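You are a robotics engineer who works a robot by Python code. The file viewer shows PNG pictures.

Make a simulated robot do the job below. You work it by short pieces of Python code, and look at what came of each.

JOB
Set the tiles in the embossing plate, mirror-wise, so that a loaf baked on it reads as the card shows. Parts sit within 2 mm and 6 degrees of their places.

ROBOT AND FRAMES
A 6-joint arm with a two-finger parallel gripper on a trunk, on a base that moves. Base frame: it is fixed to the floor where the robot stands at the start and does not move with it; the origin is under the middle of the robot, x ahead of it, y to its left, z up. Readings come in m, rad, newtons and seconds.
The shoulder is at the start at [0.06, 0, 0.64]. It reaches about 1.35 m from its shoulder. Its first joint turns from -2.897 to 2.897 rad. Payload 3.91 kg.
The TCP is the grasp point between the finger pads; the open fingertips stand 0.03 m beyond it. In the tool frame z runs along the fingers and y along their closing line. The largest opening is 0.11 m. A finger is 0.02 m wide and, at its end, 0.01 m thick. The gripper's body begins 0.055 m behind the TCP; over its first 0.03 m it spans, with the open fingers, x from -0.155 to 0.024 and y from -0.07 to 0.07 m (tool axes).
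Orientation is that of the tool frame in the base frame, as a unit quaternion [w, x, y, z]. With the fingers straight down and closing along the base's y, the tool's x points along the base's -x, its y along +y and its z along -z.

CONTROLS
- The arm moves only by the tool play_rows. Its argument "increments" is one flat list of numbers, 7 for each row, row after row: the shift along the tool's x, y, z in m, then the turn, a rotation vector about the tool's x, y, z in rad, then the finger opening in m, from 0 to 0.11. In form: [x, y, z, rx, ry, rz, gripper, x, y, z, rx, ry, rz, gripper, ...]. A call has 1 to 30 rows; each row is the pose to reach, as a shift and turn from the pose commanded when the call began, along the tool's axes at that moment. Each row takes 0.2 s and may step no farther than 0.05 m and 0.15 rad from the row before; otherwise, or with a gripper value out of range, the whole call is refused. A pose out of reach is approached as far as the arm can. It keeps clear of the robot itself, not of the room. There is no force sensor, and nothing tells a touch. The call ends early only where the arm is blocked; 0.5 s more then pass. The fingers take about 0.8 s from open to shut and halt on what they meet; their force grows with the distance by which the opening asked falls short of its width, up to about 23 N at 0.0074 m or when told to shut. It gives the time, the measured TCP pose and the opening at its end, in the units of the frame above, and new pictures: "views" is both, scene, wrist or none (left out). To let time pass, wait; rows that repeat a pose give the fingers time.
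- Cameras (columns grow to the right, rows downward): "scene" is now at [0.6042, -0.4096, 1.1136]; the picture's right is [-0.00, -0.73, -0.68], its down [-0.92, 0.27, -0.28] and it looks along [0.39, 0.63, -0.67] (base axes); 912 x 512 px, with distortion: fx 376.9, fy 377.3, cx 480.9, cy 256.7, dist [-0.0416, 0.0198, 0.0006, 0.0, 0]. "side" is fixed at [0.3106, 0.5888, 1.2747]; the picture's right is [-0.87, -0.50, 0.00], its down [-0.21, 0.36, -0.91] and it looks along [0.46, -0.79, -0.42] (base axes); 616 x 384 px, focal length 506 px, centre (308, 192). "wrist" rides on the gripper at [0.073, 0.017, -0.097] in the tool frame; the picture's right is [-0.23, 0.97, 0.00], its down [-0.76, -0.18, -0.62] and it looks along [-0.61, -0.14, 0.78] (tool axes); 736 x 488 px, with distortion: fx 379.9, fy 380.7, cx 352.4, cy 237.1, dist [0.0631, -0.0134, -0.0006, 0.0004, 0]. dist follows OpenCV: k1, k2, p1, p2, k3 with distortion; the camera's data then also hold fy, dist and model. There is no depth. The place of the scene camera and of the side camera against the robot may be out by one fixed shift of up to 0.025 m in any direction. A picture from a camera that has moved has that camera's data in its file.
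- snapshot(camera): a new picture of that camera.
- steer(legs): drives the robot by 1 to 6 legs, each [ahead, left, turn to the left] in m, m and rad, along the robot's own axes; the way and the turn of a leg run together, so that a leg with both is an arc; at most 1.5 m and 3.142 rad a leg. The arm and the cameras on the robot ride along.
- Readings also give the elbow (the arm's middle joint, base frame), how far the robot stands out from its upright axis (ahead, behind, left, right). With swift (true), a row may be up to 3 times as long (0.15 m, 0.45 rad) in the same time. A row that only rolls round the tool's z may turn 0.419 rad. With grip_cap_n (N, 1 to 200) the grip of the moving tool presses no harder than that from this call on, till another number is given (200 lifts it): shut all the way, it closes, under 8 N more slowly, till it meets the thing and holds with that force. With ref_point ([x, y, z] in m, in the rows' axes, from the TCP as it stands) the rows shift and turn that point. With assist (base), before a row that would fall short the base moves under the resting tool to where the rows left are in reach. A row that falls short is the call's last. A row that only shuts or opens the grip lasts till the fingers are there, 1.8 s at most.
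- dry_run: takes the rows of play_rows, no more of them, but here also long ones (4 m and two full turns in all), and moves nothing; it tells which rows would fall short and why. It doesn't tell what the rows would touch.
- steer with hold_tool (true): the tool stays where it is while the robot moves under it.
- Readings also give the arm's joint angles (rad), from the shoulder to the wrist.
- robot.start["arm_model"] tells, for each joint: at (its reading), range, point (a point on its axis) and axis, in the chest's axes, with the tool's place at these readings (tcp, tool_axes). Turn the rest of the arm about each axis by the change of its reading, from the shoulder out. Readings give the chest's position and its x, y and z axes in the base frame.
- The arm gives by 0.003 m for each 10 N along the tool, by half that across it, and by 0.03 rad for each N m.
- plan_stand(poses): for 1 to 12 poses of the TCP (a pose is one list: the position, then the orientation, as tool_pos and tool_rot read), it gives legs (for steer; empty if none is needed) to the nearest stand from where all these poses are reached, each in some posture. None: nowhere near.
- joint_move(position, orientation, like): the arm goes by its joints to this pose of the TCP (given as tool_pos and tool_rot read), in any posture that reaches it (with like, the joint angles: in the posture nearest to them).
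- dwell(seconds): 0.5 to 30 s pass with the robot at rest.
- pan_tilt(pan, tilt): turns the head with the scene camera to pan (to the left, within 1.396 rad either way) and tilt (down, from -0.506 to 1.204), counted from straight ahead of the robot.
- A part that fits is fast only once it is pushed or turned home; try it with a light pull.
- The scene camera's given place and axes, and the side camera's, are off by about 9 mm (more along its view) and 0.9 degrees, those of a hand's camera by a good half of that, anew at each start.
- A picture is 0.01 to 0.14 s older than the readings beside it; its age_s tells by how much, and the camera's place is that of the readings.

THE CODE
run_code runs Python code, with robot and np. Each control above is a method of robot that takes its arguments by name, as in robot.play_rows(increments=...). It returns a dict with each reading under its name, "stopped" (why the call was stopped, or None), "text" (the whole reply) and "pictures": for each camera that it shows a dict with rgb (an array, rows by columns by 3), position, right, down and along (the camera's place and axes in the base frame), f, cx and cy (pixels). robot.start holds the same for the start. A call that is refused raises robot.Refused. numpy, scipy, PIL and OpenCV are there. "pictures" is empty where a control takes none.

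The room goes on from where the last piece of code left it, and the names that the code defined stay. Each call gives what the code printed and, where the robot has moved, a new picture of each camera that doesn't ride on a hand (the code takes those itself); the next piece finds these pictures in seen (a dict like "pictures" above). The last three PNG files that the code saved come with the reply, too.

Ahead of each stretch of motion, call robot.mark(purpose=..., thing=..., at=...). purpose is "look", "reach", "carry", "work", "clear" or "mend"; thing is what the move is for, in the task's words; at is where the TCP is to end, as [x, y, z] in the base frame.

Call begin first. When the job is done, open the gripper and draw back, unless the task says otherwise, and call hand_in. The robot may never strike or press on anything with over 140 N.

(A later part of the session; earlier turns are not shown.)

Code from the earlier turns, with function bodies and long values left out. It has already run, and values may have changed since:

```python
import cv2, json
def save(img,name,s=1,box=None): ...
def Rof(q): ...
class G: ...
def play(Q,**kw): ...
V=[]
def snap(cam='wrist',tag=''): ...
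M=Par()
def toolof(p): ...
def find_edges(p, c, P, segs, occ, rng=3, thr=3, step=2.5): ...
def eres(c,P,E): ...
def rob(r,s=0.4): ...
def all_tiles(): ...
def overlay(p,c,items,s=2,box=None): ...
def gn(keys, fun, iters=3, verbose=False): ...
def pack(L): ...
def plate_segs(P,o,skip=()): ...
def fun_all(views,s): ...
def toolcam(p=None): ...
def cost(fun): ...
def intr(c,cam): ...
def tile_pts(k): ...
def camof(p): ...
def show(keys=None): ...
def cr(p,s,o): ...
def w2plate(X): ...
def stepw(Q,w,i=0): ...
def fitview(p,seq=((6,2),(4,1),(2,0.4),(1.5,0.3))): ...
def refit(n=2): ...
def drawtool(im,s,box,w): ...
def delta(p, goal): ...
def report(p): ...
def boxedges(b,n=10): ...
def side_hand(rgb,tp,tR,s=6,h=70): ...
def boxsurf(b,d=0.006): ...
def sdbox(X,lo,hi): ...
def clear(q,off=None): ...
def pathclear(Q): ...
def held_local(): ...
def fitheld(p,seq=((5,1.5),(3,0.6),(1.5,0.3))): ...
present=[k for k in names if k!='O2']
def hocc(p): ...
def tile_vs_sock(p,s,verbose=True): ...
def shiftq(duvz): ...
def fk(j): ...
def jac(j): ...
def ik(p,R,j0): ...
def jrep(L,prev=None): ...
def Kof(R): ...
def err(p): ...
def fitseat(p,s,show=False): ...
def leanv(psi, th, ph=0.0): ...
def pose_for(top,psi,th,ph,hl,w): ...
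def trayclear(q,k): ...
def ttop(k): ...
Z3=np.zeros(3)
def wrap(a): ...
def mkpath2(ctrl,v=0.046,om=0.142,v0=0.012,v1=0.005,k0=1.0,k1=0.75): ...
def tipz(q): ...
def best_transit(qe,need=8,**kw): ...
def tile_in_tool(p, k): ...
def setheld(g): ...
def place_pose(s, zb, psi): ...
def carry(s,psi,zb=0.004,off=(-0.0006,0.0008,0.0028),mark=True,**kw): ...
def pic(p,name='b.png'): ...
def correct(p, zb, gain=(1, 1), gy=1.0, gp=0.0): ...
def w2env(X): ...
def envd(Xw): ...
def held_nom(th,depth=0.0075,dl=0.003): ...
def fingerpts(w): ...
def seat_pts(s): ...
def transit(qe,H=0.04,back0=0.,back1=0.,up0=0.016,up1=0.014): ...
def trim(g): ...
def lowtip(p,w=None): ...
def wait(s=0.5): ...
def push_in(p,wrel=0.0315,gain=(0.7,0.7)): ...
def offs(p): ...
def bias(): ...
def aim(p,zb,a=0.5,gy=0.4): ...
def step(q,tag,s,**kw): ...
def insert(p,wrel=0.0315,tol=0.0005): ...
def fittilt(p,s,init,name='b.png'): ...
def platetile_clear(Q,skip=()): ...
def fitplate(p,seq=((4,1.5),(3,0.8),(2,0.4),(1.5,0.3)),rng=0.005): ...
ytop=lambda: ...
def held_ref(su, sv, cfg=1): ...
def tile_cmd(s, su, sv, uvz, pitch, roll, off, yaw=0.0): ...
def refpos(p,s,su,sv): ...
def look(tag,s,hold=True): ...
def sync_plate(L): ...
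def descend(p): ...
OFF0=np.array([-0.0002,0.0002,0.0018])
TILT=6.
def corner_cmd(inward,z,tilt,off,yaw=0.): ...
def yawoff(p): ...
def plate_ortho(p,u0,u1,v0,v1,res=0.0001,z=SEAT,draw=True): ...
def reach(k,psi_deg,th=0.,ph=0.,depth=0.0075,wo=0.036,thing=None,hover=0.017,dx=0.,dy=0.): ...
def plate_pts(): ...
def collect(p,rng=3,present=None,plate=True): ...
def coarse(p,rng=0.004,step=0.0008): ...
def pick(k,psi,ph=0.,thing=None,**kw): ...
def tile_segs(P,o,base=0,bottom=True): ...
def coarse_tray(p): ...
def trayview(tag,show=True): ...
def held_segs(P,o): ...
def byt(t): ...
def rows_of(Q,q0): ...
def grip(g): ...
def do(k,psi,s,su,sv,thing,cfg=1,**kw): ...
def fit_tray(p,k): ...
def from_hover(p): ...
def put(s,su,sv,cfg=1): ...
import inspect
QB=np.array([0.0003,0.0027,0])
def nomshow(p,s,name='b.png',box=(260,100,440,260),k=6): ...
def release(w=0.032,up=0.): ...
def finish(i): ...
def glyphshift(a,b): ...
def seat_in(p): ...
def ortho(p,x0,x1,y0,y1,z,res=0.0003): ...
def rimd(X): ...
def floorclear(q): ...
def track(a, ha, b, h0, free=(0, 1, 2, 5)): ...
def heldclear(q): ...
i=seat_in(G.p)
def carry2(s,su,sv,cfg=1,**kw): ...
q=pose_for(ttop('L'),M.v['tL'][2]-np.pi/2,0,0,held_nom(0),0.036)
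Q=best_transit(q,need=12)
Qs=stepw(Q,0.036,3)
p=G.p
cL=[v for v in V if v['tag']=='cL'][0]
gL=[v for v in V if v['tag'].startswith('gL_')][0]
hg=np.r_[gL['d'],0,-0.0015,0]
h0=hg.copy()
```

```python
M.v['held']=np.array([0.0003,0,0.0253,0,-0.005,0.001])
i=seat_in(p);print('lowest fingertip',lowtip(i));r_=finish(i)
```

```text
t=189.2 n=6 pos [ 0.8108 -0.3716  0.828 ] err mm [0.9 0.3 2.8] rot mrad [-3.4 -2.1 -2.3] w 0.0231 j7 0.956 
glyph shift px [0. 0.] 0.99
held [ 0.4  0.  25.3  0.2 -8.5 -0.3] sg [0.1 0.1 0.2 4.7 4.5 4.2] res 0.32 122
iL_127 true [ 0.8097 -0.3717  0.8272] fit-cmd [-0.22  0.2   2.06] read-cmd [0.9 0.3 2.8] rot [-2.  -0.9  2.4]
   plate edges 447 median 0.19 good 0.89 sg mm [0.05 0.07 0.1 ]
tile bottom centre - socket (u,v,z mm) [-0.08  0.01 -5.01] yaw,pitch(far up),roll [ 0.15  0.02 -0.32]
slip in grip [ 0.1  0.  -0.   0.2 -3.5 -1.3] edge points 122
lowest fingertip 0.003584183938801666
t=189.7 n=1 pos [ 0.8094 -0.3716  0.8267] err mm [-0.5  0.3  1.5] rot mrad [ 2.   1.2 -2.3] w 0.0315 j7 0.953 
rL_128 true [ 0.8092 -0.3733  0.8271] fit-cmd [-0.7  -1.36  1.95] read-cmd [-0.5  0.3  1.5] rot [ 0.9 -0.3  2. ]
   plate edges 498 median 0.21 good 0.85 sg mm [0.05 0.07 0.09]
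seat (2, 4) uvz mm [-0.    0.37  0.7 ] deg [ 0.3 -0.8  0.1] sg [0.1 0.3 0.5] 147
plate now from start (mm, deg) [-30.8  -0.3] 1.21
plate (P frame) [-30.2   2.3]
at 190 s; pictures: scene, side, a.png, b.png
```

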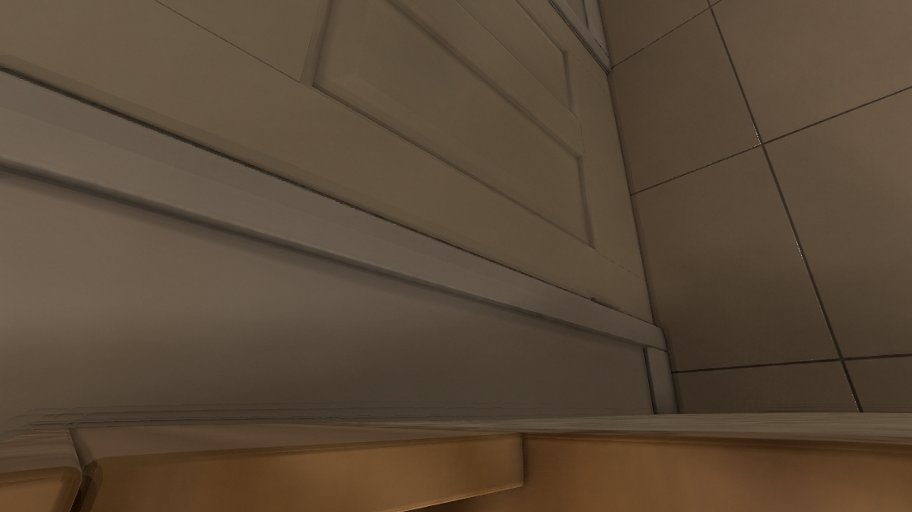

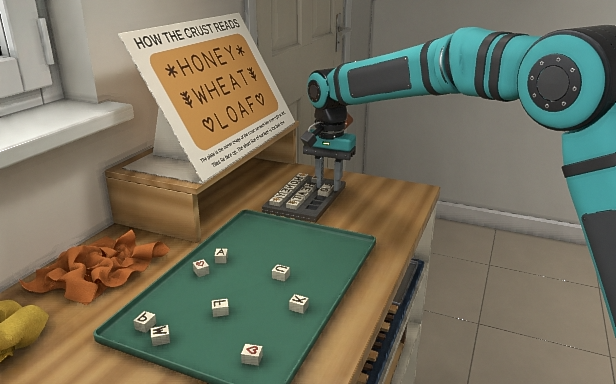

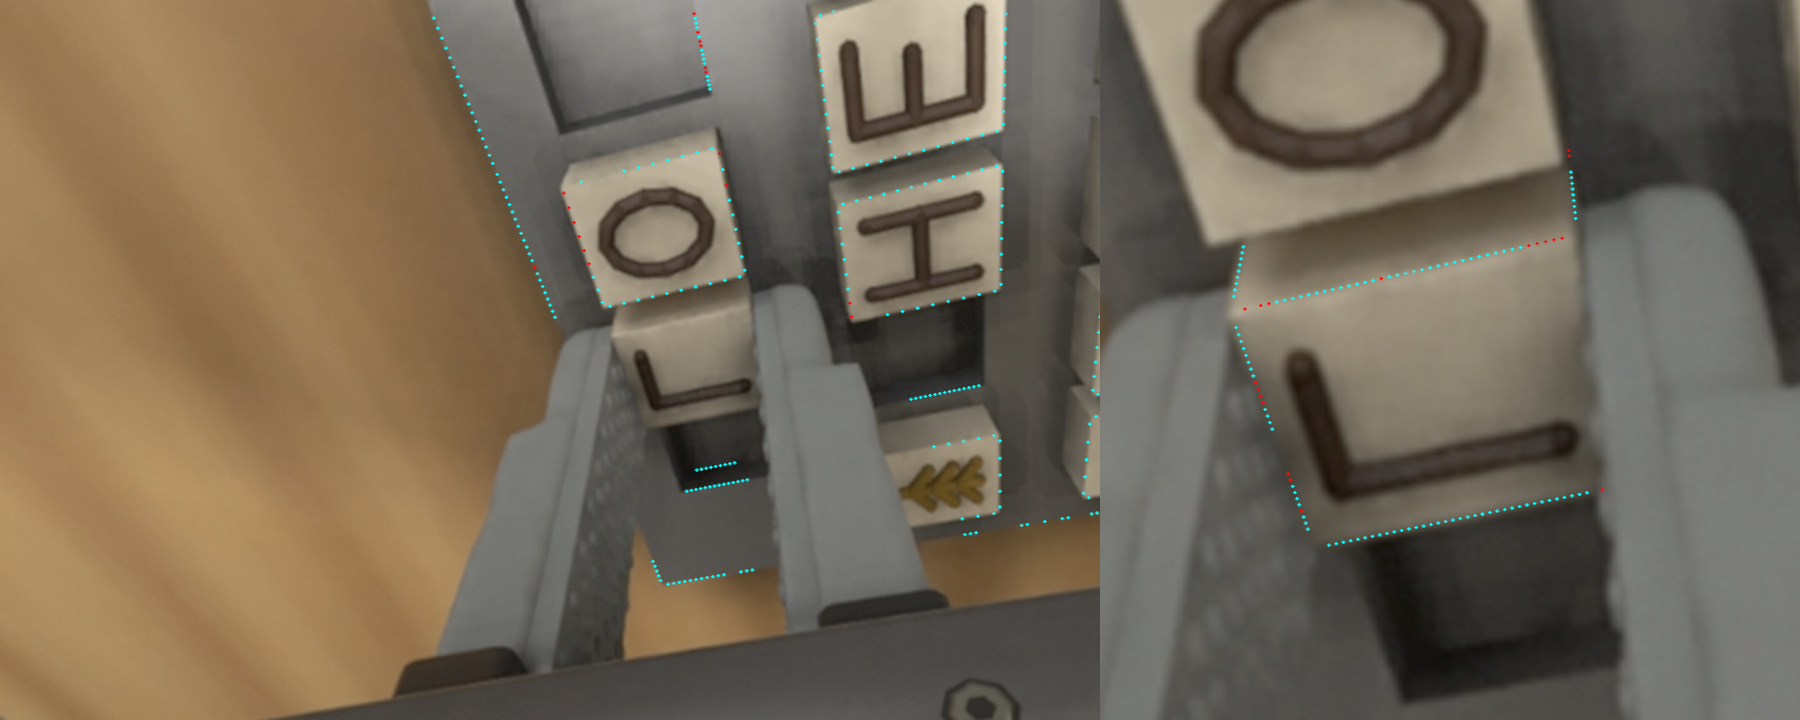

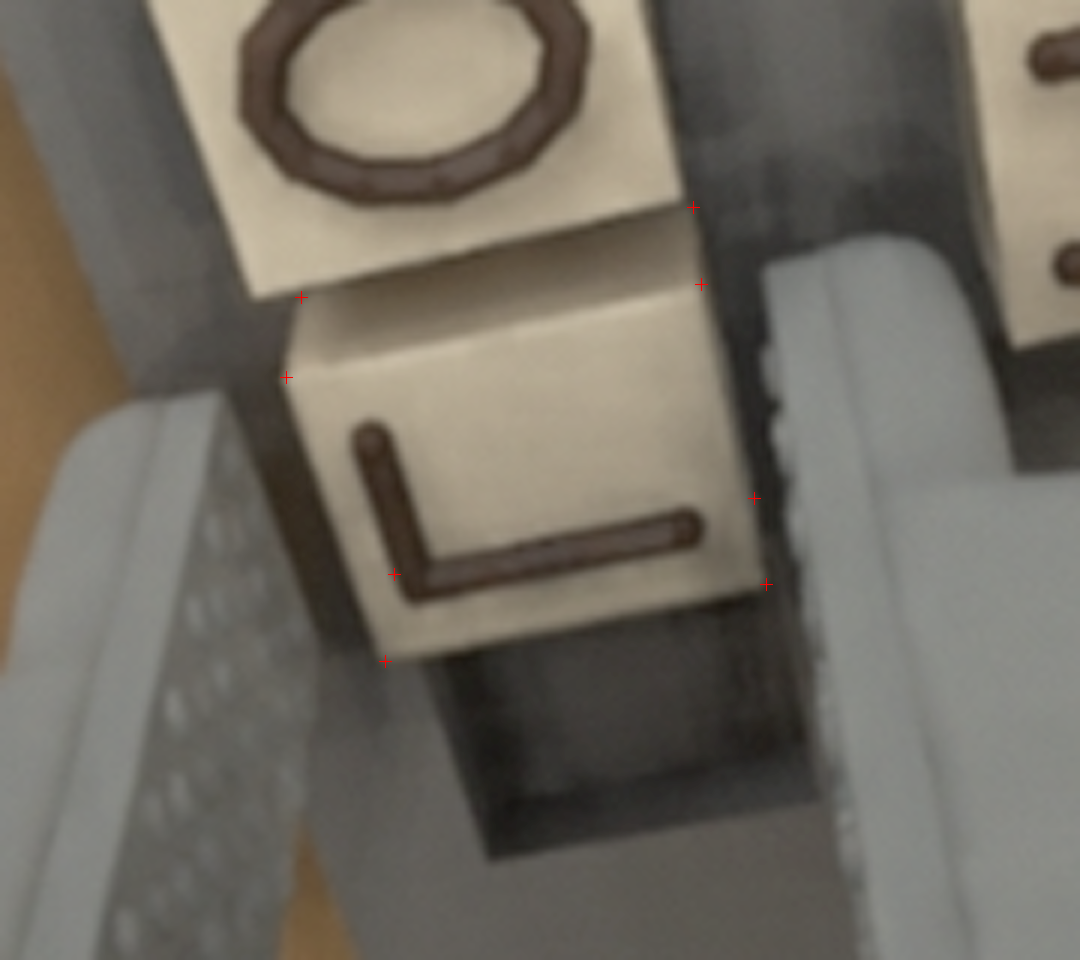

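```python
M.v['plate'][:3]-=QB*0.45
def grip(g):
    J=G.job;tp,tR=toolof(g);e=tR@(g['d']-J['hl']);el=g['d']-J['hl']
    assert -0.0028<e[2]<0.002 and abs(el[0])<0.0031 and abs(el[1])<0.0035,('off',e)
    J['hl']=J['hl']*[1,0,1];setheld(g);M.pr['held'][1][1]=0.0002;M.pr['held'][1][4]=0.004;q=G.q.copy();q[6]=0.008;play([q],grip_cap_n=16)
    c=snap('wrist','c'+J['k']);fitheld(c,((4,1.5),(3,1),(2,0.5),(1.5,0.3)));M.pr['held'][0][:]=M.v['held'];M.pr['held'][0][1]=0;M.pr['held'][1][:]=[0.00025,0.0001,0.0006,0.012,0.004,0.008]
    save(overlay(c,toolcam(),[(held_local(),c['Eh'])],3,(270,110,420,250)),'c.png');G.c=c
    assert 0.0215<G.last['width']<0.0255 and abs(M.v['held'][1])<0.0003,'held'
    present.remove(J['k']);return c
def do(k,psi,s,su,sv,thing,cfg=1,**kw):
    c=pick(k,psi,thing=thing,**kw);p=carry2(s,su,sv,cfg);G.p=p
    lc=refpos(p,s,su,sv);assert abs(lc[0]-su*11.05)<3.3 and abs(lc[1]-sv*9.05)<3.3 and lc[2]>0.3
    sh,sc=glyphshift(c,p);print('carry shift',sh,sc)
    assert np.median(abs(eres(toolcam(),held_local(),p['Eh'])))<0.3 or (np.hypot(*sh)<0.5 and sc>0.75),'held fit'
    i=seat_in(p);return finish(i)
r_=do('he2',-70,(2,5),1,-1,'heart tile')
```

```text
transit rows 16 clear mid (76.8, 'scam') all (69.9, 'scam') back (0, 0)
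t=194.0 n=16 pos [0.6383 0.1624 0.8395] err mm [-1.9  1.3  0.1] rot mrad [-1.2 -1.6  0.8] w 0.0364 j7 1.51 
hhe2_129 true [0.6394 0.1628 0.8395] fit-cmd [-0.83  1.69  0.1 ] read-cmd [-1.9  1.3  0.1] rot [-2.1 -3.7  1.5]
   tray edges 213 median 0.07 good 0.97 sg [0.23 0.25 0.29]
he2 moved vs map mm/deg [0. 0. 0.] top in tool [-1.33  0.04 40.1 ] n 192 res 0.09
finger room (80.5, 'F') shelf (174.4, 'scam')
t=195.0 n=3 pos [0.6408 0.1592 0.8248] err mm [-0.1 -0.6  1.8] rot mrad [-1.2 -1.6  0.7] w 0.0364 j7 1.504 
ghe2_130 true [0.6412 0.1602 0.8253] fit-cmd [0.35 0.43 2.26] read-cmd [-0.1 -0.6  1.8] rot [-2.2 -3.2  1.3]
   tray edges 176 median 0.06 good 1.0 sg [0.21 0.23 0.26]
he2 moved vs map mm/deg [0. 0. 0.] top in tool [ 1.59 -0.69 25.89] n 201 res 0.07
want [ 0.  0. 25.]
held prior [ 1.6  0.  25.9  2.3  3.1  0. ]
t=195.9 n=1 pos [0.6407 0.1594 0.8252] err mm [-0.2 -0.4  2.2] rot mrad [-3.9 -2.1  0.7] w 0.0232 j7 1.503 
held [ 2.2 -0.1 25.8  4.2  4.4  2.5] sg [ 0.1  0.1  0.1 11.7  3.1  6.5] res 0.12 178
transit rows 25 clear mid (32.4, 'scam') all (32.4, 'scam') back (0, 0)
fingers to set tiles 5.0
t=202.0 n=25 pos [ 0.8177 -0.3934  0.839 ] err mm [-0.5  1.4  2.1] rot mrad [2.4 3.8 1.6] w 0.0232 j7 -2.213 
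held [ 2.2 -0.1 25.7  7.4  4.8  2. ] sg [0.1 0.1 0.2 9.8 3.3 5.4] res 0.11 138
phe2_132 true [ 0.8184 -0.3933  0.8384] fit-cmd [0.22 1.5  1.51] read-cmd [-0.5  1.4  2.1] rot [1.5 5.1 0.7]
   plate edges 413 median 0.17 good 0.92 sg mm [0.1  0.07 0.13]
tile bottom centre - socket (u,v,z mm) [-0.27  2.06  6.03] yaw,pitch(far up),roll [ 0.37 -6.07  6.1 ]
low corner [11.53 -7.71  2.86]
carry shift [0. 0.] 0.72
t=203.6 n=6 pos [ 0.8145 -0.3945  0.8294] err mm [ 0.6 -1.5  3.8] rot mrad [ 1.8 -4.8  3.2] w 0.0232 j7 -2.208 
glyph shift px [0.  0.4] 0.9
held [ 2.2 -0.  25.6  7.2  3.5  2.4] sg [0.1 0.1 0.2 4.7 4.3 3.9] res 0.13 129
ihe2_133 true [ 0.8137 -0.3924  0.8282] fit-cmd [-0.26  0.66  2.54] read-cmd [ 0.6 -1.5  3.8] rot [ 1.  -0.8 -2. ]
   plate edges 253 median 0.17 good 0.94 sg mm [0.08 0.17 0.17]
tile bottom centre - socket (u,v,z mm) [-0.35 -0.64 -4.38] yaw,pitch(far up),roll [-0.15  0.04  0.12]
slip in grip [ 0.   0.  -0.1 -0.3 -1.3  0.3] edge points 129
t=204.2 n=1 pos [ 0.8122 -0.3935  0.8272] err mm [-1.7 -0.5  1.6] rot mrad [4.2 1.  3.2] w 0.0311 j7 -2.21 
rhe2_134 true [ 0.8131 -0.3927  0.8271] fit-cmd [-0.86  0.36  1.49] read-cmd [-1.7 -0.5  1.6] rot [ 3.  -0.7 -5.2]
   plate edges 275 median 0.2 good 0.91 sg mm [0.07 0.15 0.17]
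seat (2, 5) uvz mm [-0.13 -0.26  0.07] deg [0.3 0.4 0.3] sg [0.1 0.3 0.5] 141
plate now from start (mm, deg) [-30.9   0.5] 1.6
at 204 s; pictures: scene, side, c.png, a.png, b.png
```

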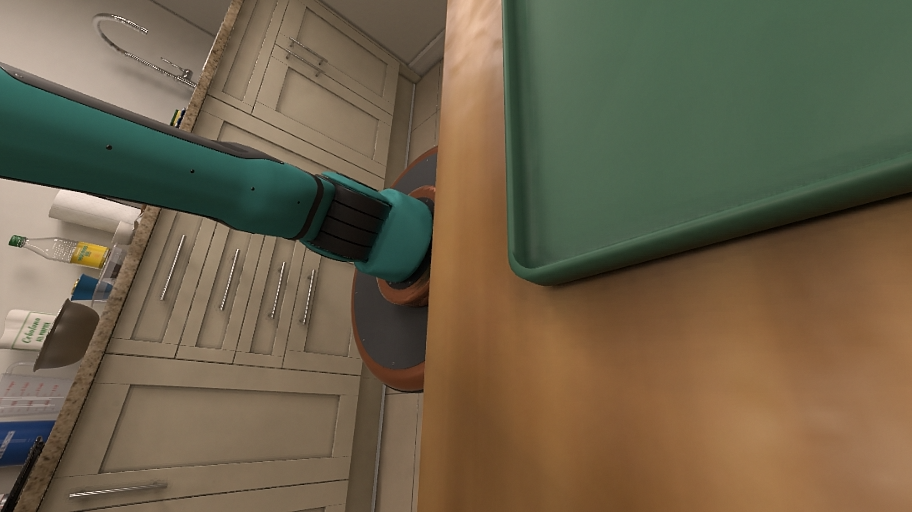

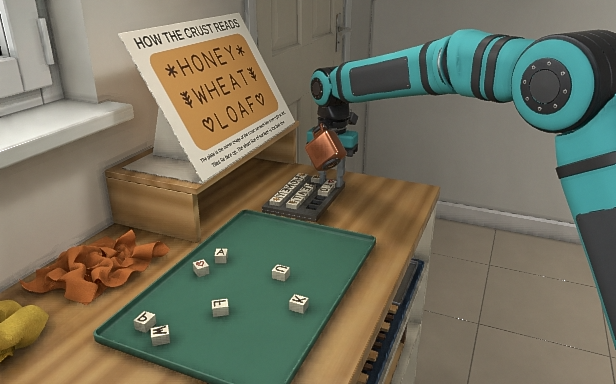

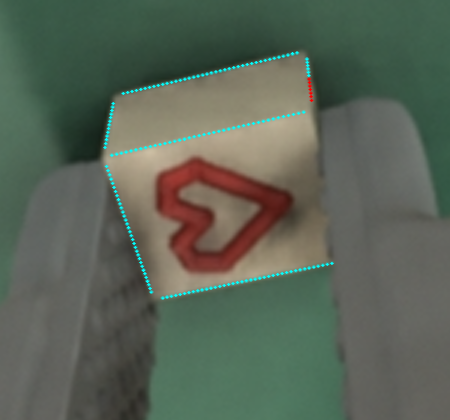

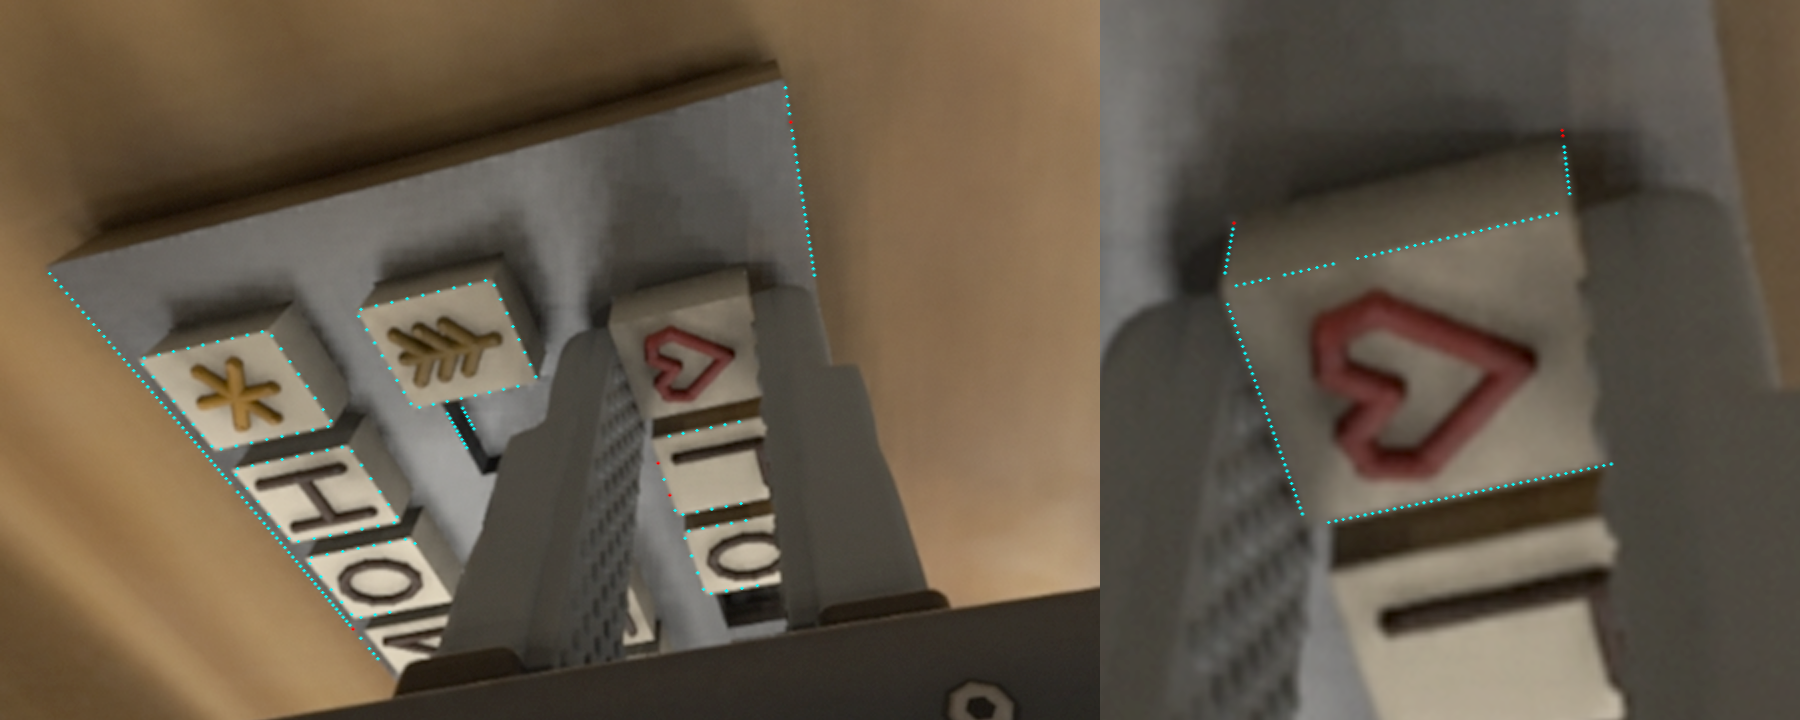

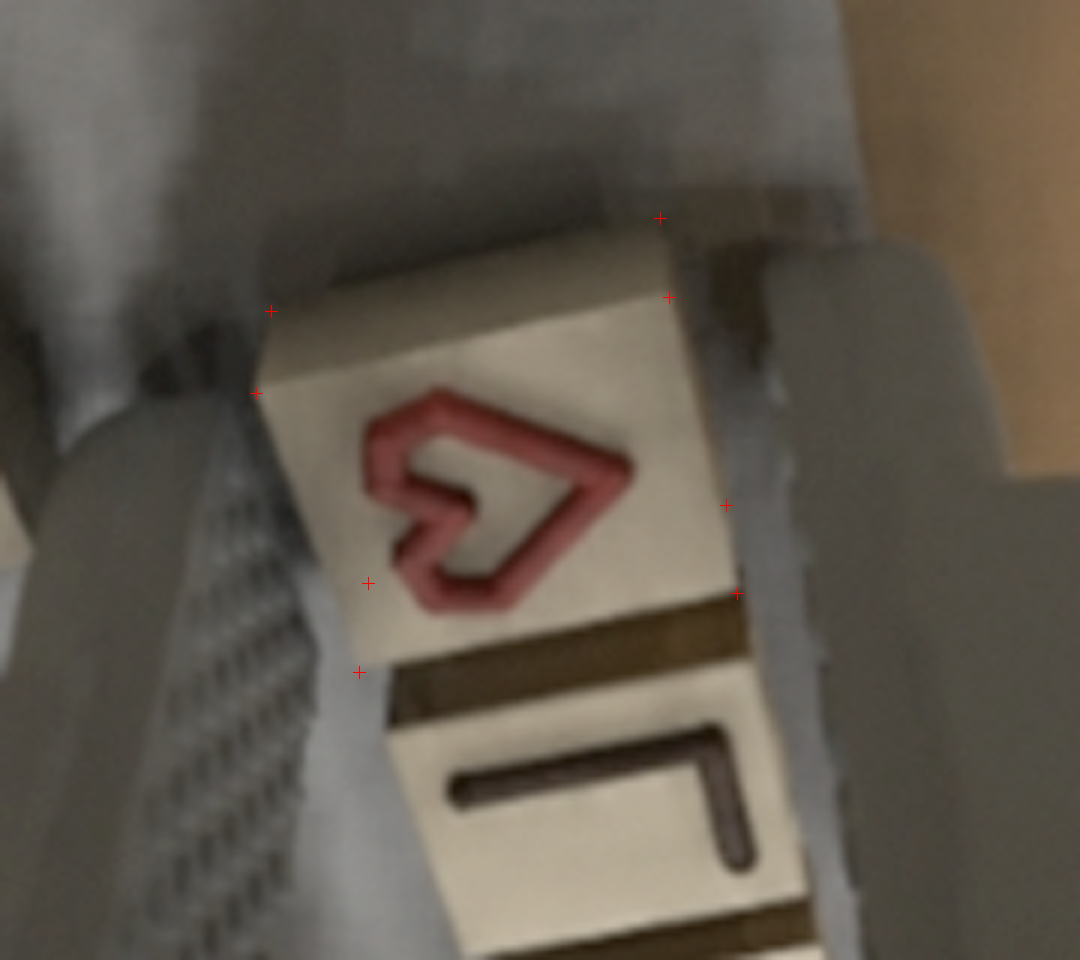

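```python
ims=[]
q=pose_for(ttop('W'),M.v['tW'][2]+np.pi/2,0,0,held_nom(0),0.036);F=q[:3]+fingerpts(0.036)@Rof(q).T;F=F[F[:,2]<0.797]
for tag in ('hL_','hhe2_','hY_'):
    v=[v for v in V if v['tag'].startswith(tag)][0]
    im=ortho(v,0.70,0.88,0.14,0.29,0.793)
    for x in F: cv2.circle(im,(int((0.29-x[1])/0.0003),int((0.88-x[0])/0.0003)),1,(255,0,0),-1)
    ims.append(im)
save(np.hstack(ims),'a.png')
```

```text
at 204 s; pictures: a.png
```

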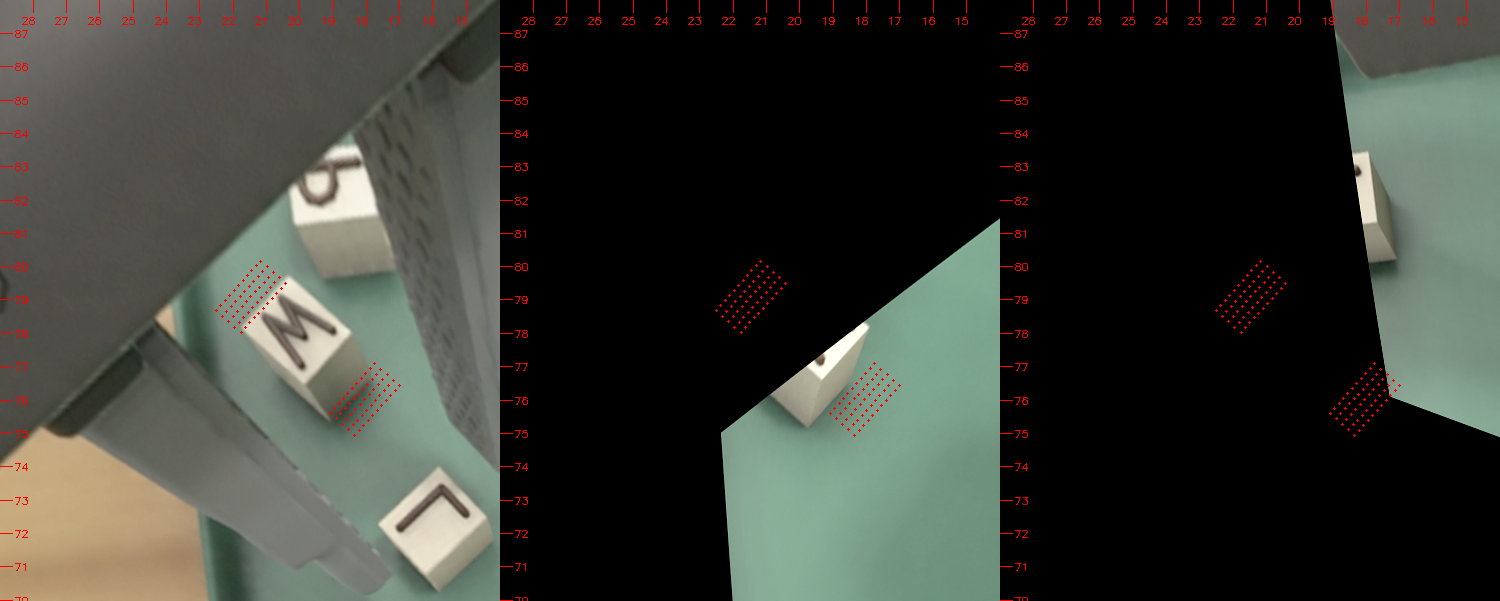

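```python
r_=do('W',-42,(1,5),1,-1,'tile W',wo=0.035)
```

```text
transit rows 21 clear mid (15.9, 'scam') all (15.9, 'scam') back (0.02, 0)
t=209.5 n=21 pos [0.7732 0.1969 0.8408] err mm [-2.6 -0.4  1.4] rot mrad [-6.3  0.3  1.6] w 0.0354 j7 1.004 
hW_135 true [0.7748 0.1979 0.8401] fit-cmd [-1.05  0.53  0.73] read-cmd [-2.6 -0.4  1.4] rot [-4.5 -0.7  1.3]
   tray edges 231 median 0.08 good 0.99 sg [0.22 0.22 0.3 ]
W moved vs map mm/deg [ 0. -0. -0.] top in tool [-0.62  0.52 40.73] n 181 res 0.06
finger room (11.9, 'P') shelf (131.8, 'scam')
t=210.6 n=3 pos [0.7753 0.1971 0.824 ] err mm [-1.4 -0.   1.2] rot mrad [-4.5 -0.4 -4.6] w 0.0354 j7 1.012 
gW_136 true [0.7759 0.197  0.8234] fit-cmd [-0.81 -0.08  0.56] read-cmd [-1.4 -0.   1.2] rot [-4.2 -0.5 -4.7]
   tray edges 218 median 0.09 good 0.99 sg [0.2  0.22 0.26]
W moved vs map mm/deg [ 0. -0.  0.] top in tool [ 0.68  0.3  24.01] n 169 res 0.07
want [ 0.  0. 25.]
held prior [ 0.7  0.  24.  -2.8  3.2  0. ]
t=211.5 n=1 pos [0.7757 0.1971 0.8244] err mm [-1.  -0.   1.6] rot mrad [-5.6  2.2 -4.6] w 0.0232 j7 1.011 
held [ 1.1  0.1 24.1 -6.4  4.1  2.2] sg [ 0.1  0.1  0.1 11.6  3.5  6.6] res 0.15 155
transit rows 22 clear mid (12.5, 'scam') all (12.5, 'scam') back (0, 0.06)
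fingers to set tiles 4.5
t=217.0 n=22 pos [ 0.8559 -0.3777  0.8369] err mm [0.2 0.3 1.9] rot mrad [-0.8  2.6 -2.9] w 0.0232 j7 -2.185 
held [ 0.9  0.1 24.2 -9.9  3.4  0.4] sg [0.1 0.1 0.3 9.7 3.3 5.4] res 0.15 132
pW_138 true [ 0.8569 -0.3787  0.8365] fit-cmd [ 1.15 -0.64  1.49] read-cmd [0.2 0.3 1.9] rot [ 0.1  2.8 -1.5]
   plate edges 325 median 0.18 good 0.88 sg mm [0.1  0.08 0.07]
tile bottom centre - socket (u,v,z mm) [ 0.28 -0.08  5.74] yaw,pitch(far up),roll [ 0.36 -6.34  6.07]
low corner [12.06 -9.86  2.53]
carry shift [0.  0.6] 0.7
t=218.6 n=6 pos [ 0.8497 -0.3756  0.8278] err mm [-1.1 -0.9  3.6] rot mrad [-3.   2.3  1.3] w 0.0232 j7 -2.176 
glyph shift px [-0.2  0. ] 0.98
held [ 1.   0.1 24.2 -9.8  2.2 -0.8] sg [0.1 0.1 0.2 4.7 4.2 3.9] res 0.11 122
iW_139 true [ 0.8509 -0.3753  0.8271] fit-cmd [ 0.15 -0.62  2.97] read-cmd [-1.1 -0.9  3.6] rot [-1.2  2.3  1.3]
   plate edges 329 median 0.18 good 0.87 sg mm [0.08 0.07 0.06]
tile bottom centre - socket (u,v,z mm) [-0.75 -0.13 -3.99] yaw,pitch(far up),roll [ 0.18 -0.13  0.02]
slip in grip [ 0.   0.  -0.   0.2 -1.2 -1.2] edge points 122
t=219.2 n=1 pos [ 0.8508 -0.3741  0.8267] err mm [0.  0.6 2.5] rot mrad [-3.   2.3  1.3] w 0.031 j7 -2.176 
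rW_140 true [ 0.8511 -0.3749  0.8262] fit-cmd [ 0.29 -0.21  2.04] read-cmd [0.  0.6 2.5] rot [-1.8  3.6  3.6]
   plate edges 352 median 0.16 good 0.86 sg mm [0.07 0.06 0.06]
seat (1, 5) uvz mm [-0.1   0.03  0.03] deg [0.5 0.5 0.4] sg [0.1 0.3 0.5] 142
plate now from start (mm, deg) [-31.3   1. ] 1.54
at 219 s; pictures: scene, side, c.png, a.png, b.png
```

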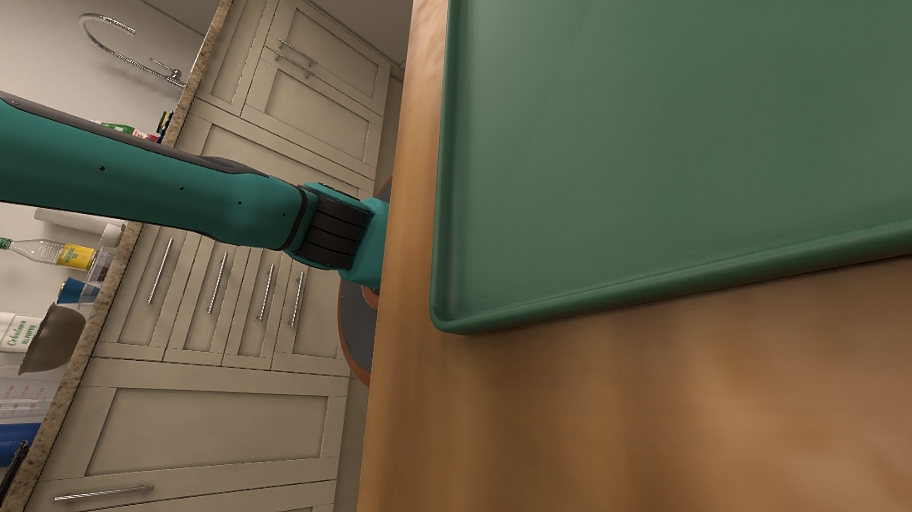

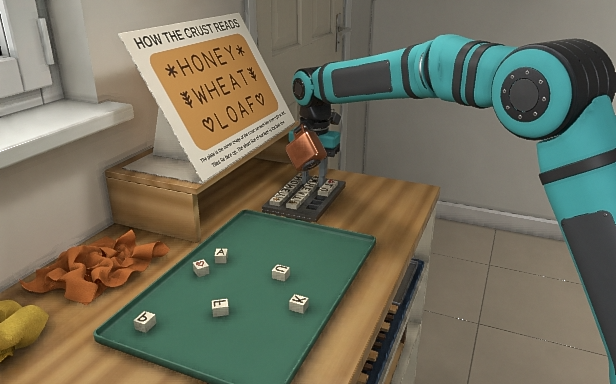

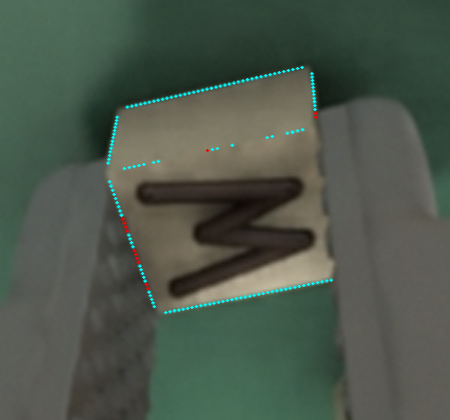

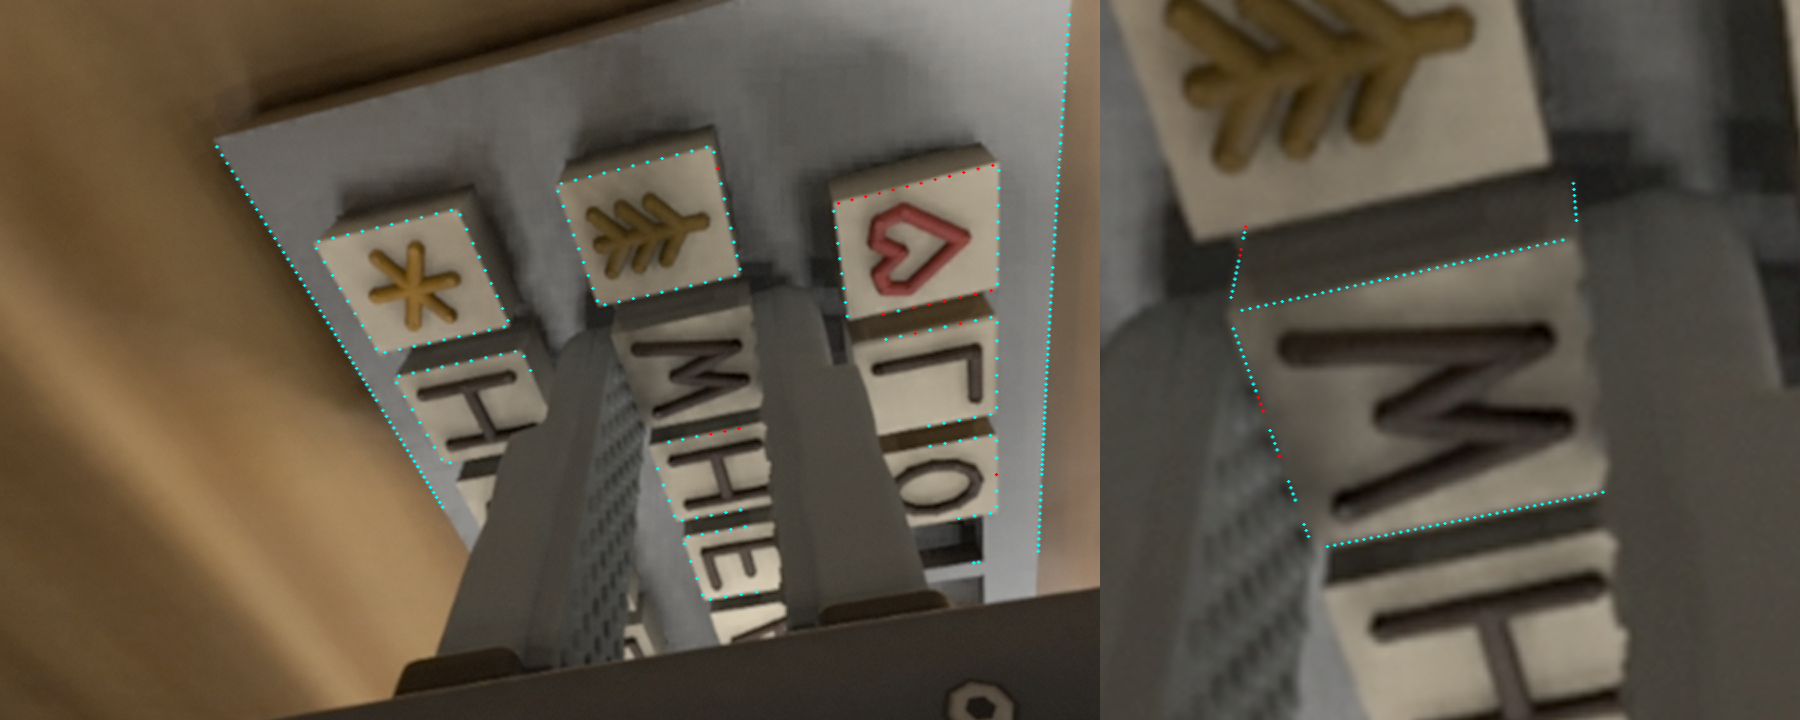

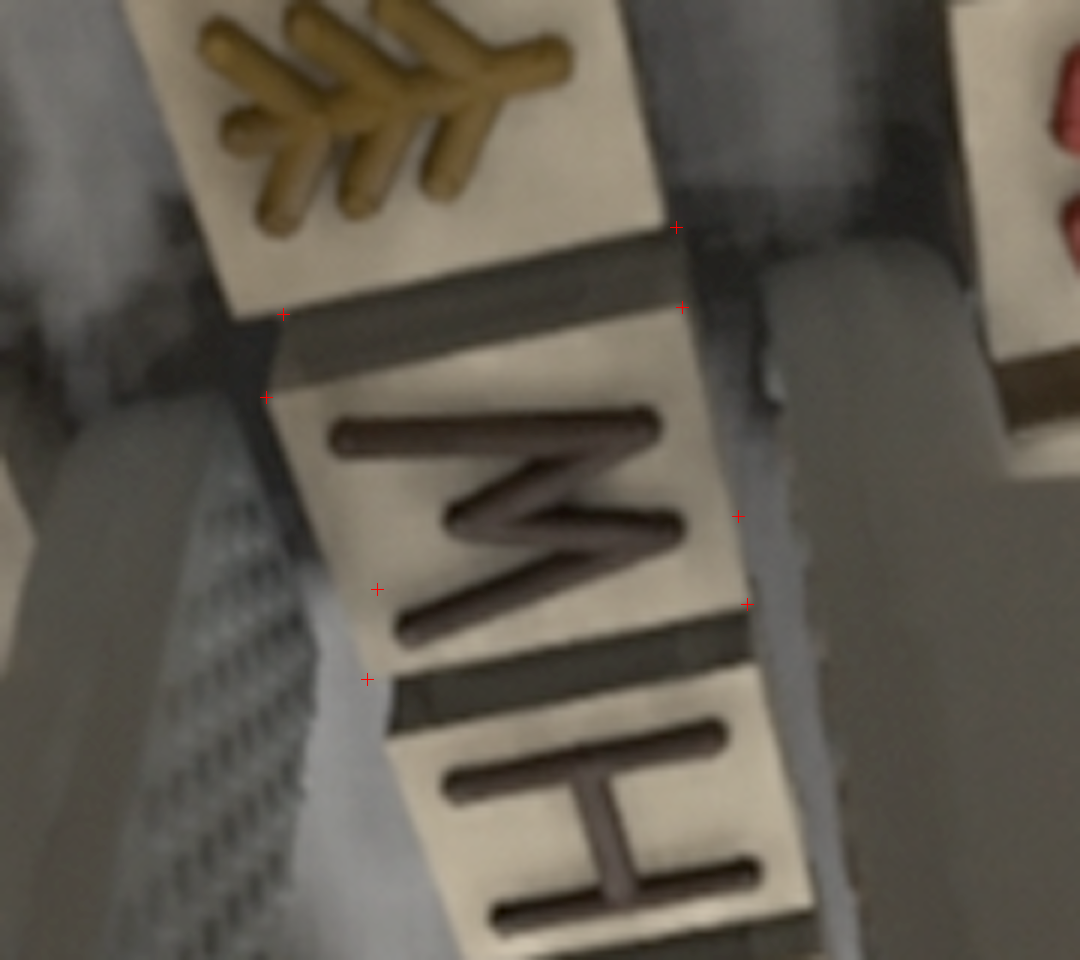

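```python
r_=do('F',133,(2,1),1,-1,'tile F')
```

```text
transit rows 15 clear mid (51.4, 'body') all (45.6, 'body') back (0, 0)
t=223.4 n=15 pos [0.7453 0.1021 0.8407] err mm [ 2.2 -1.6  1.3] rot mrad [ 1.8 -0.8 -1.9] w 0.0361 j7 -2.171 
hF_141 true [0.7451 0.1022 0.8404] fit-cmd [ 2.01 -1.54  1.04] read-cmd [ 2.2 -1.6  1.3] rot [-0.3 -0.6 -3.3]
   tray edges 331 median 0.08 good 0.98 sg [0.18 0.19 0.15]
F moved vs map mm/deg [-0.   0.  -0.1] top in tool [-2.93  0.46 41.04] n 185 res 0.1
finger room (63.6, 'P') shelf (123.8, 'wcam')
t=224.5 n=3 pos [0.7405 0.1062 0.8248] err mm [-0.3  0.7  2.1] rot mrad [ 1.8 -0.8  1.3] w 0.0361 j7 -2.166 
gF_142 true [0.7418 0.1051 0.8239] fit-cmd [ 1.   -0.46  1.13] read-cmd [-0.3  0.7  2.1] rot [-0.7 -0.1  0.2]
   tray edges 368 median 0.09 good 0.99 sg [0.18 0.16 0.14]
F moved vs map mm/deg [0. 0. 0.] top in tool [ 1.46 -0.07 24.49] n 201 res 0.08
want [ 0.  0. 25.]
held prior [ 1.5  0.  24.5  0.4 -0.6  0. ]
t=225.3 n=1 pos [0.7399 0.1049 0.8247] err mm [-0.9 -0.6  2. ] rot mrad [ 0.   0.  -0.6] w 0.0234 j7 -2.166 
held [ 1.4  0.1 24.6  0.3 -1.  -4.3] sg [ 0.1  0.1  0.1 11.4  3.2  6.2] res 0.16 178
transit rows 13 clear mid (78.9, 'body') all (75.4, 'body') back (0, 0)
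fingers to set tiles 14.0
t=228.9 n=13 pos [ 0.8039 -0.2945  0.8386] err mm [1.8 2.5 3. ] rot mrad [-0.1  1.6  1.1] w 0.0234 j7 -2.119 
held [ 1.1  0.  23.6 -2.6 -0.5 -0.2] sg [0.2 0.1 0.4 9.9 3.8 7. ] res 0.71 65
pF_144 true [ 0.8039 -0.2953  0.8375] fit-cmd [1.72 1.68 1.93] read-cmd [1.8 2.5 3. ] rot [1.2 4.6 4.5]
   plate edges 443 median 0.19 good 0.83 sg mm [0.06 0.07 0.1 ]
tile bottom centre - socket (u,v,z mm) [1.29 2.08 7.29] yaw,pitch(far up),roll [ 0.37 -6.43  6.04]
low corner [13.07 -7.69  4.06]
carry shift [ 0.  -5.2] 0.91
Traceback (most recent call last):
  File "code101", line 1, in <module>
    r_=do('F',133,(2,1),1,-1,'tile F')
  File "code98", line 14, in do
    assert np.median(abs(eres(toolcam(),held_local(),p['Eh'])))<0.3 or (np.hypot(*sh)<0.5 and sc>0.75),'held fit'
           ^^^^^^^^^^^^^^^^^^^^^^^^^^^^^^^^^^^^^^^^^^^^^^^^^^^^^^^^^^^^^^^^^^^^^^^^^^^^^^^^^^^^^^^^^^^
AssertionError: held fit
at 229 s; pictures: scene, side, a.png, c.png
```

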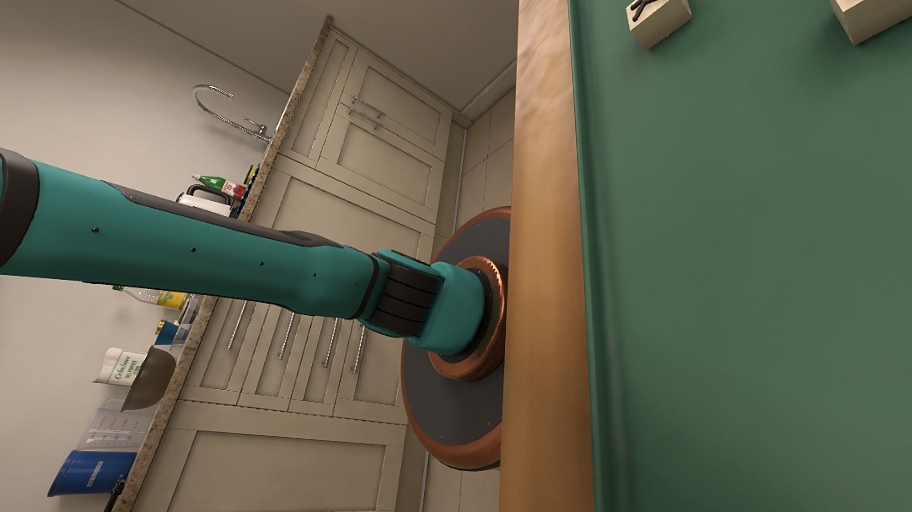

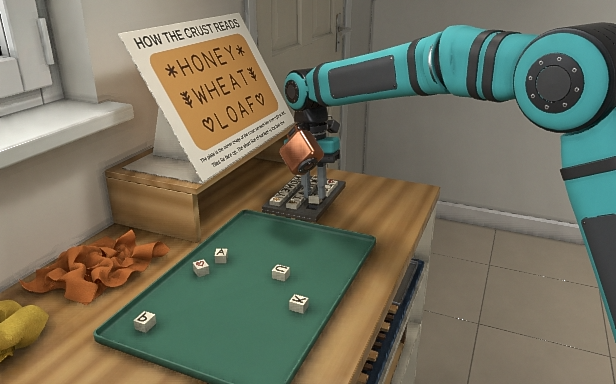

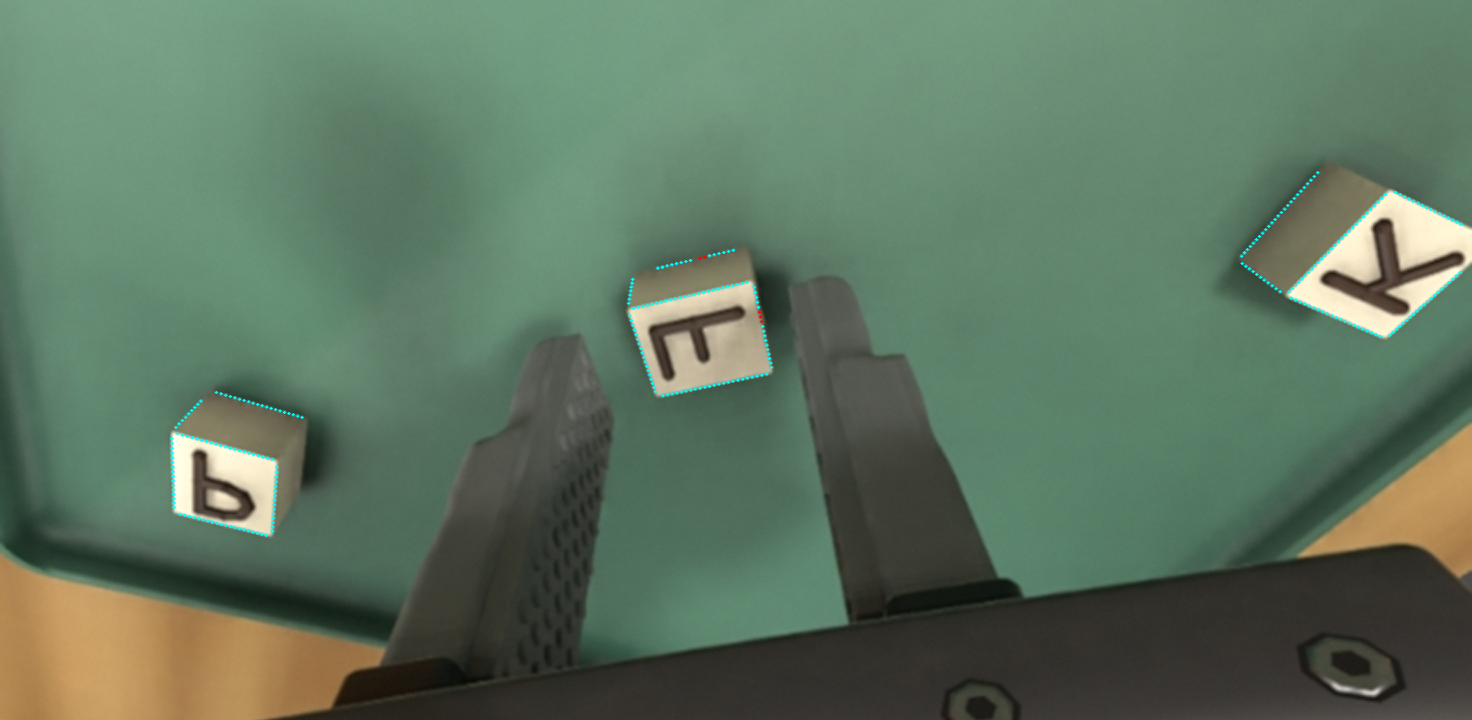

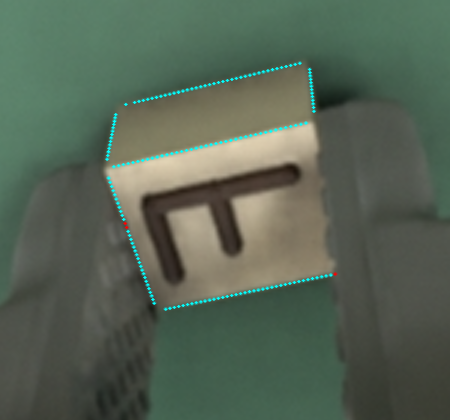

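```python
p=G.p;c=G.c;hc=c['held'].copy();h0=hc.copy();h0[2]+=0.003
h1,e_=track(c,hc,p,h0);print((hc*1e3).round(2),(h1*1e3).round(2),e_)
M.v['held']=h1.copy();M.pr['held'][0][:]=h1;M.pr['held'][0][1]=0;M.pr['held'][1][:]=[0.001,0.0001,0.001,0.015,0.03,0.008]
p=look('pF2_',(2,1));G.p=p;print('low corner',refpos(p,(2,1),1,-1).round(2));pic(p,'a.png')
```

```text
[ 1.39  0.05 24.59  0.31 -1.03 -4.25] [ 2.08  0.12 26.93  0.31 -1.03 -4.  ] 0.31720215793438084
held [ 1.9  0.1 27.2 -6.4 -7.5 -2.2] sg [ 0.2  0.1  0.3 10.   5.4  5.8] res 0.1 143
pF2_145 true [ 0.8039 -0.2953  0.8375] fit-cmd [1.73 1.68 1.93] read-cmd [1.8 2.5 3. ] rot [1.1 4.8 4.5]
   plate edges 442 median 0.18 good 0.84 sg mm [0.06 0.07 0.1 ]
tile bottom centre - socket (u,v,z mm) [0.79 1.8  3.69] yaw,pitch(far up),roll [ 0.51 -6.64  6.45]
low corner [12.57 -7.93  0.35]
at 229 s; pictures: a.png
```

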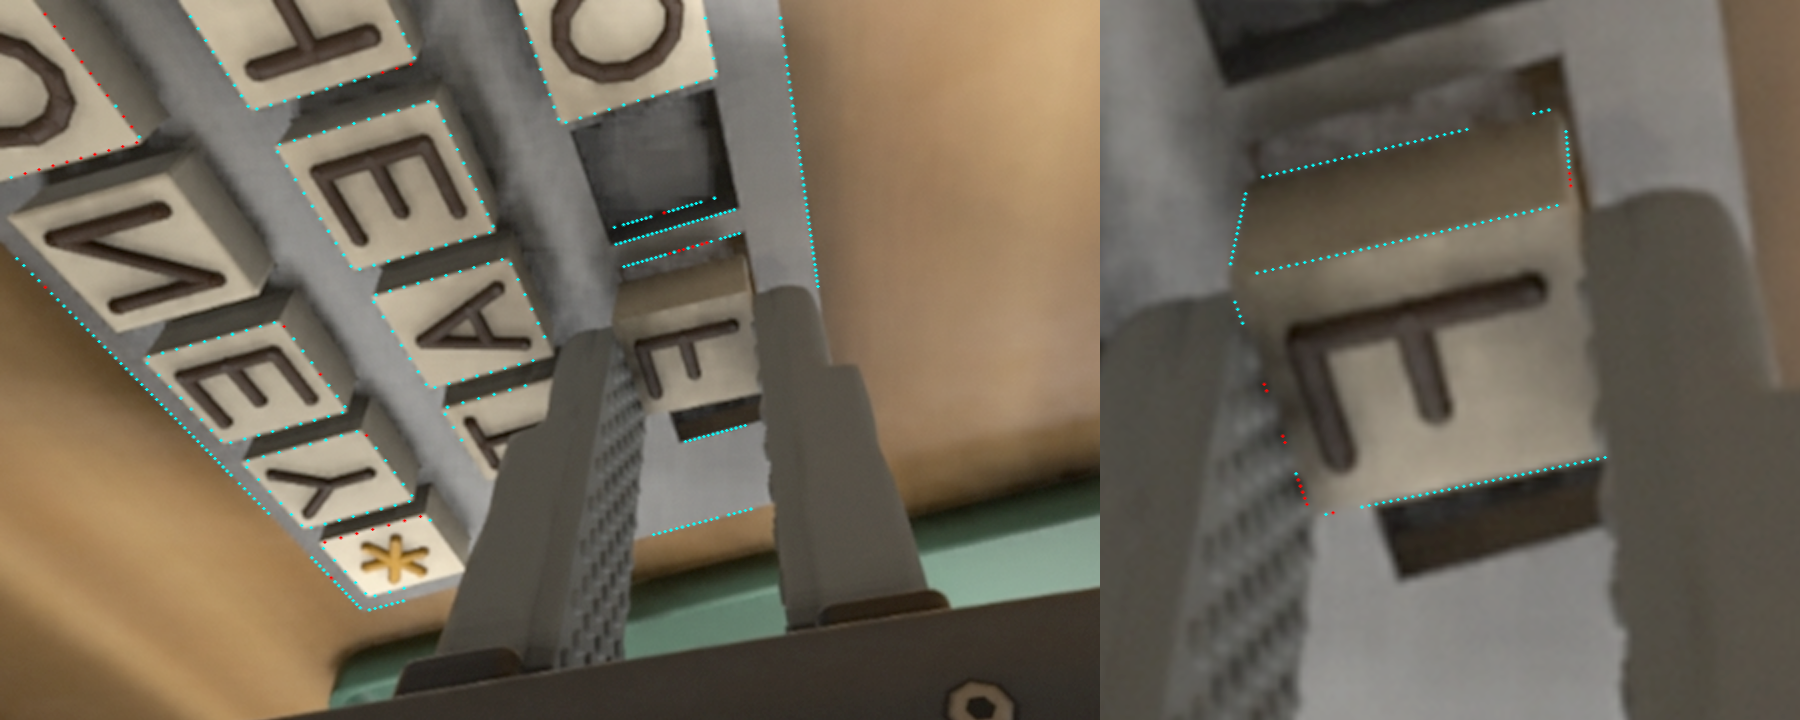

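```python
M.v['held'][3:5]=[-0.002,-0.004];G.job['zf']=-6.2
i=seat_in(p);r_=finish(i)
```

```text
t=230.4 n=6 pos [ 0.7981 -0.2948  0.8302] err mm [ 1.2 -0.2  3.5] rot mrad [ 1.3 -3.3  0.9] w 0.0234 j7 -2.103 
glyph shift px [ 0.  -0.2] 0.78
held [ 2.   0.2 27.2 -4.2 -0.4 -4.4] sg [ 0.2  0.1  0.4 15.4  9.8  6.4] res 0.09 115
iF_146 true [ 0.7971 -0.2942  0.8295] fit-cmd [0.23 0.41 2.79] read-cmd [ 1.2 -0.2  3.5] rot [  1.5 -12.3  -5.1]
   plate edges 419 median 0.4 good 0.6 sg mm [0.07 0.08 0.14]
Traceback (most recent call last):
  File "code103", line 2, in <module>
    i=seat_in(p);r_=finish(i)
  File "code83", line 16, in seat_in
    i=look('i'+J['k']+'_',s);pic(i,'a.png');G.p=i
AssertionError
at 230 s; pictures: scene, side
```

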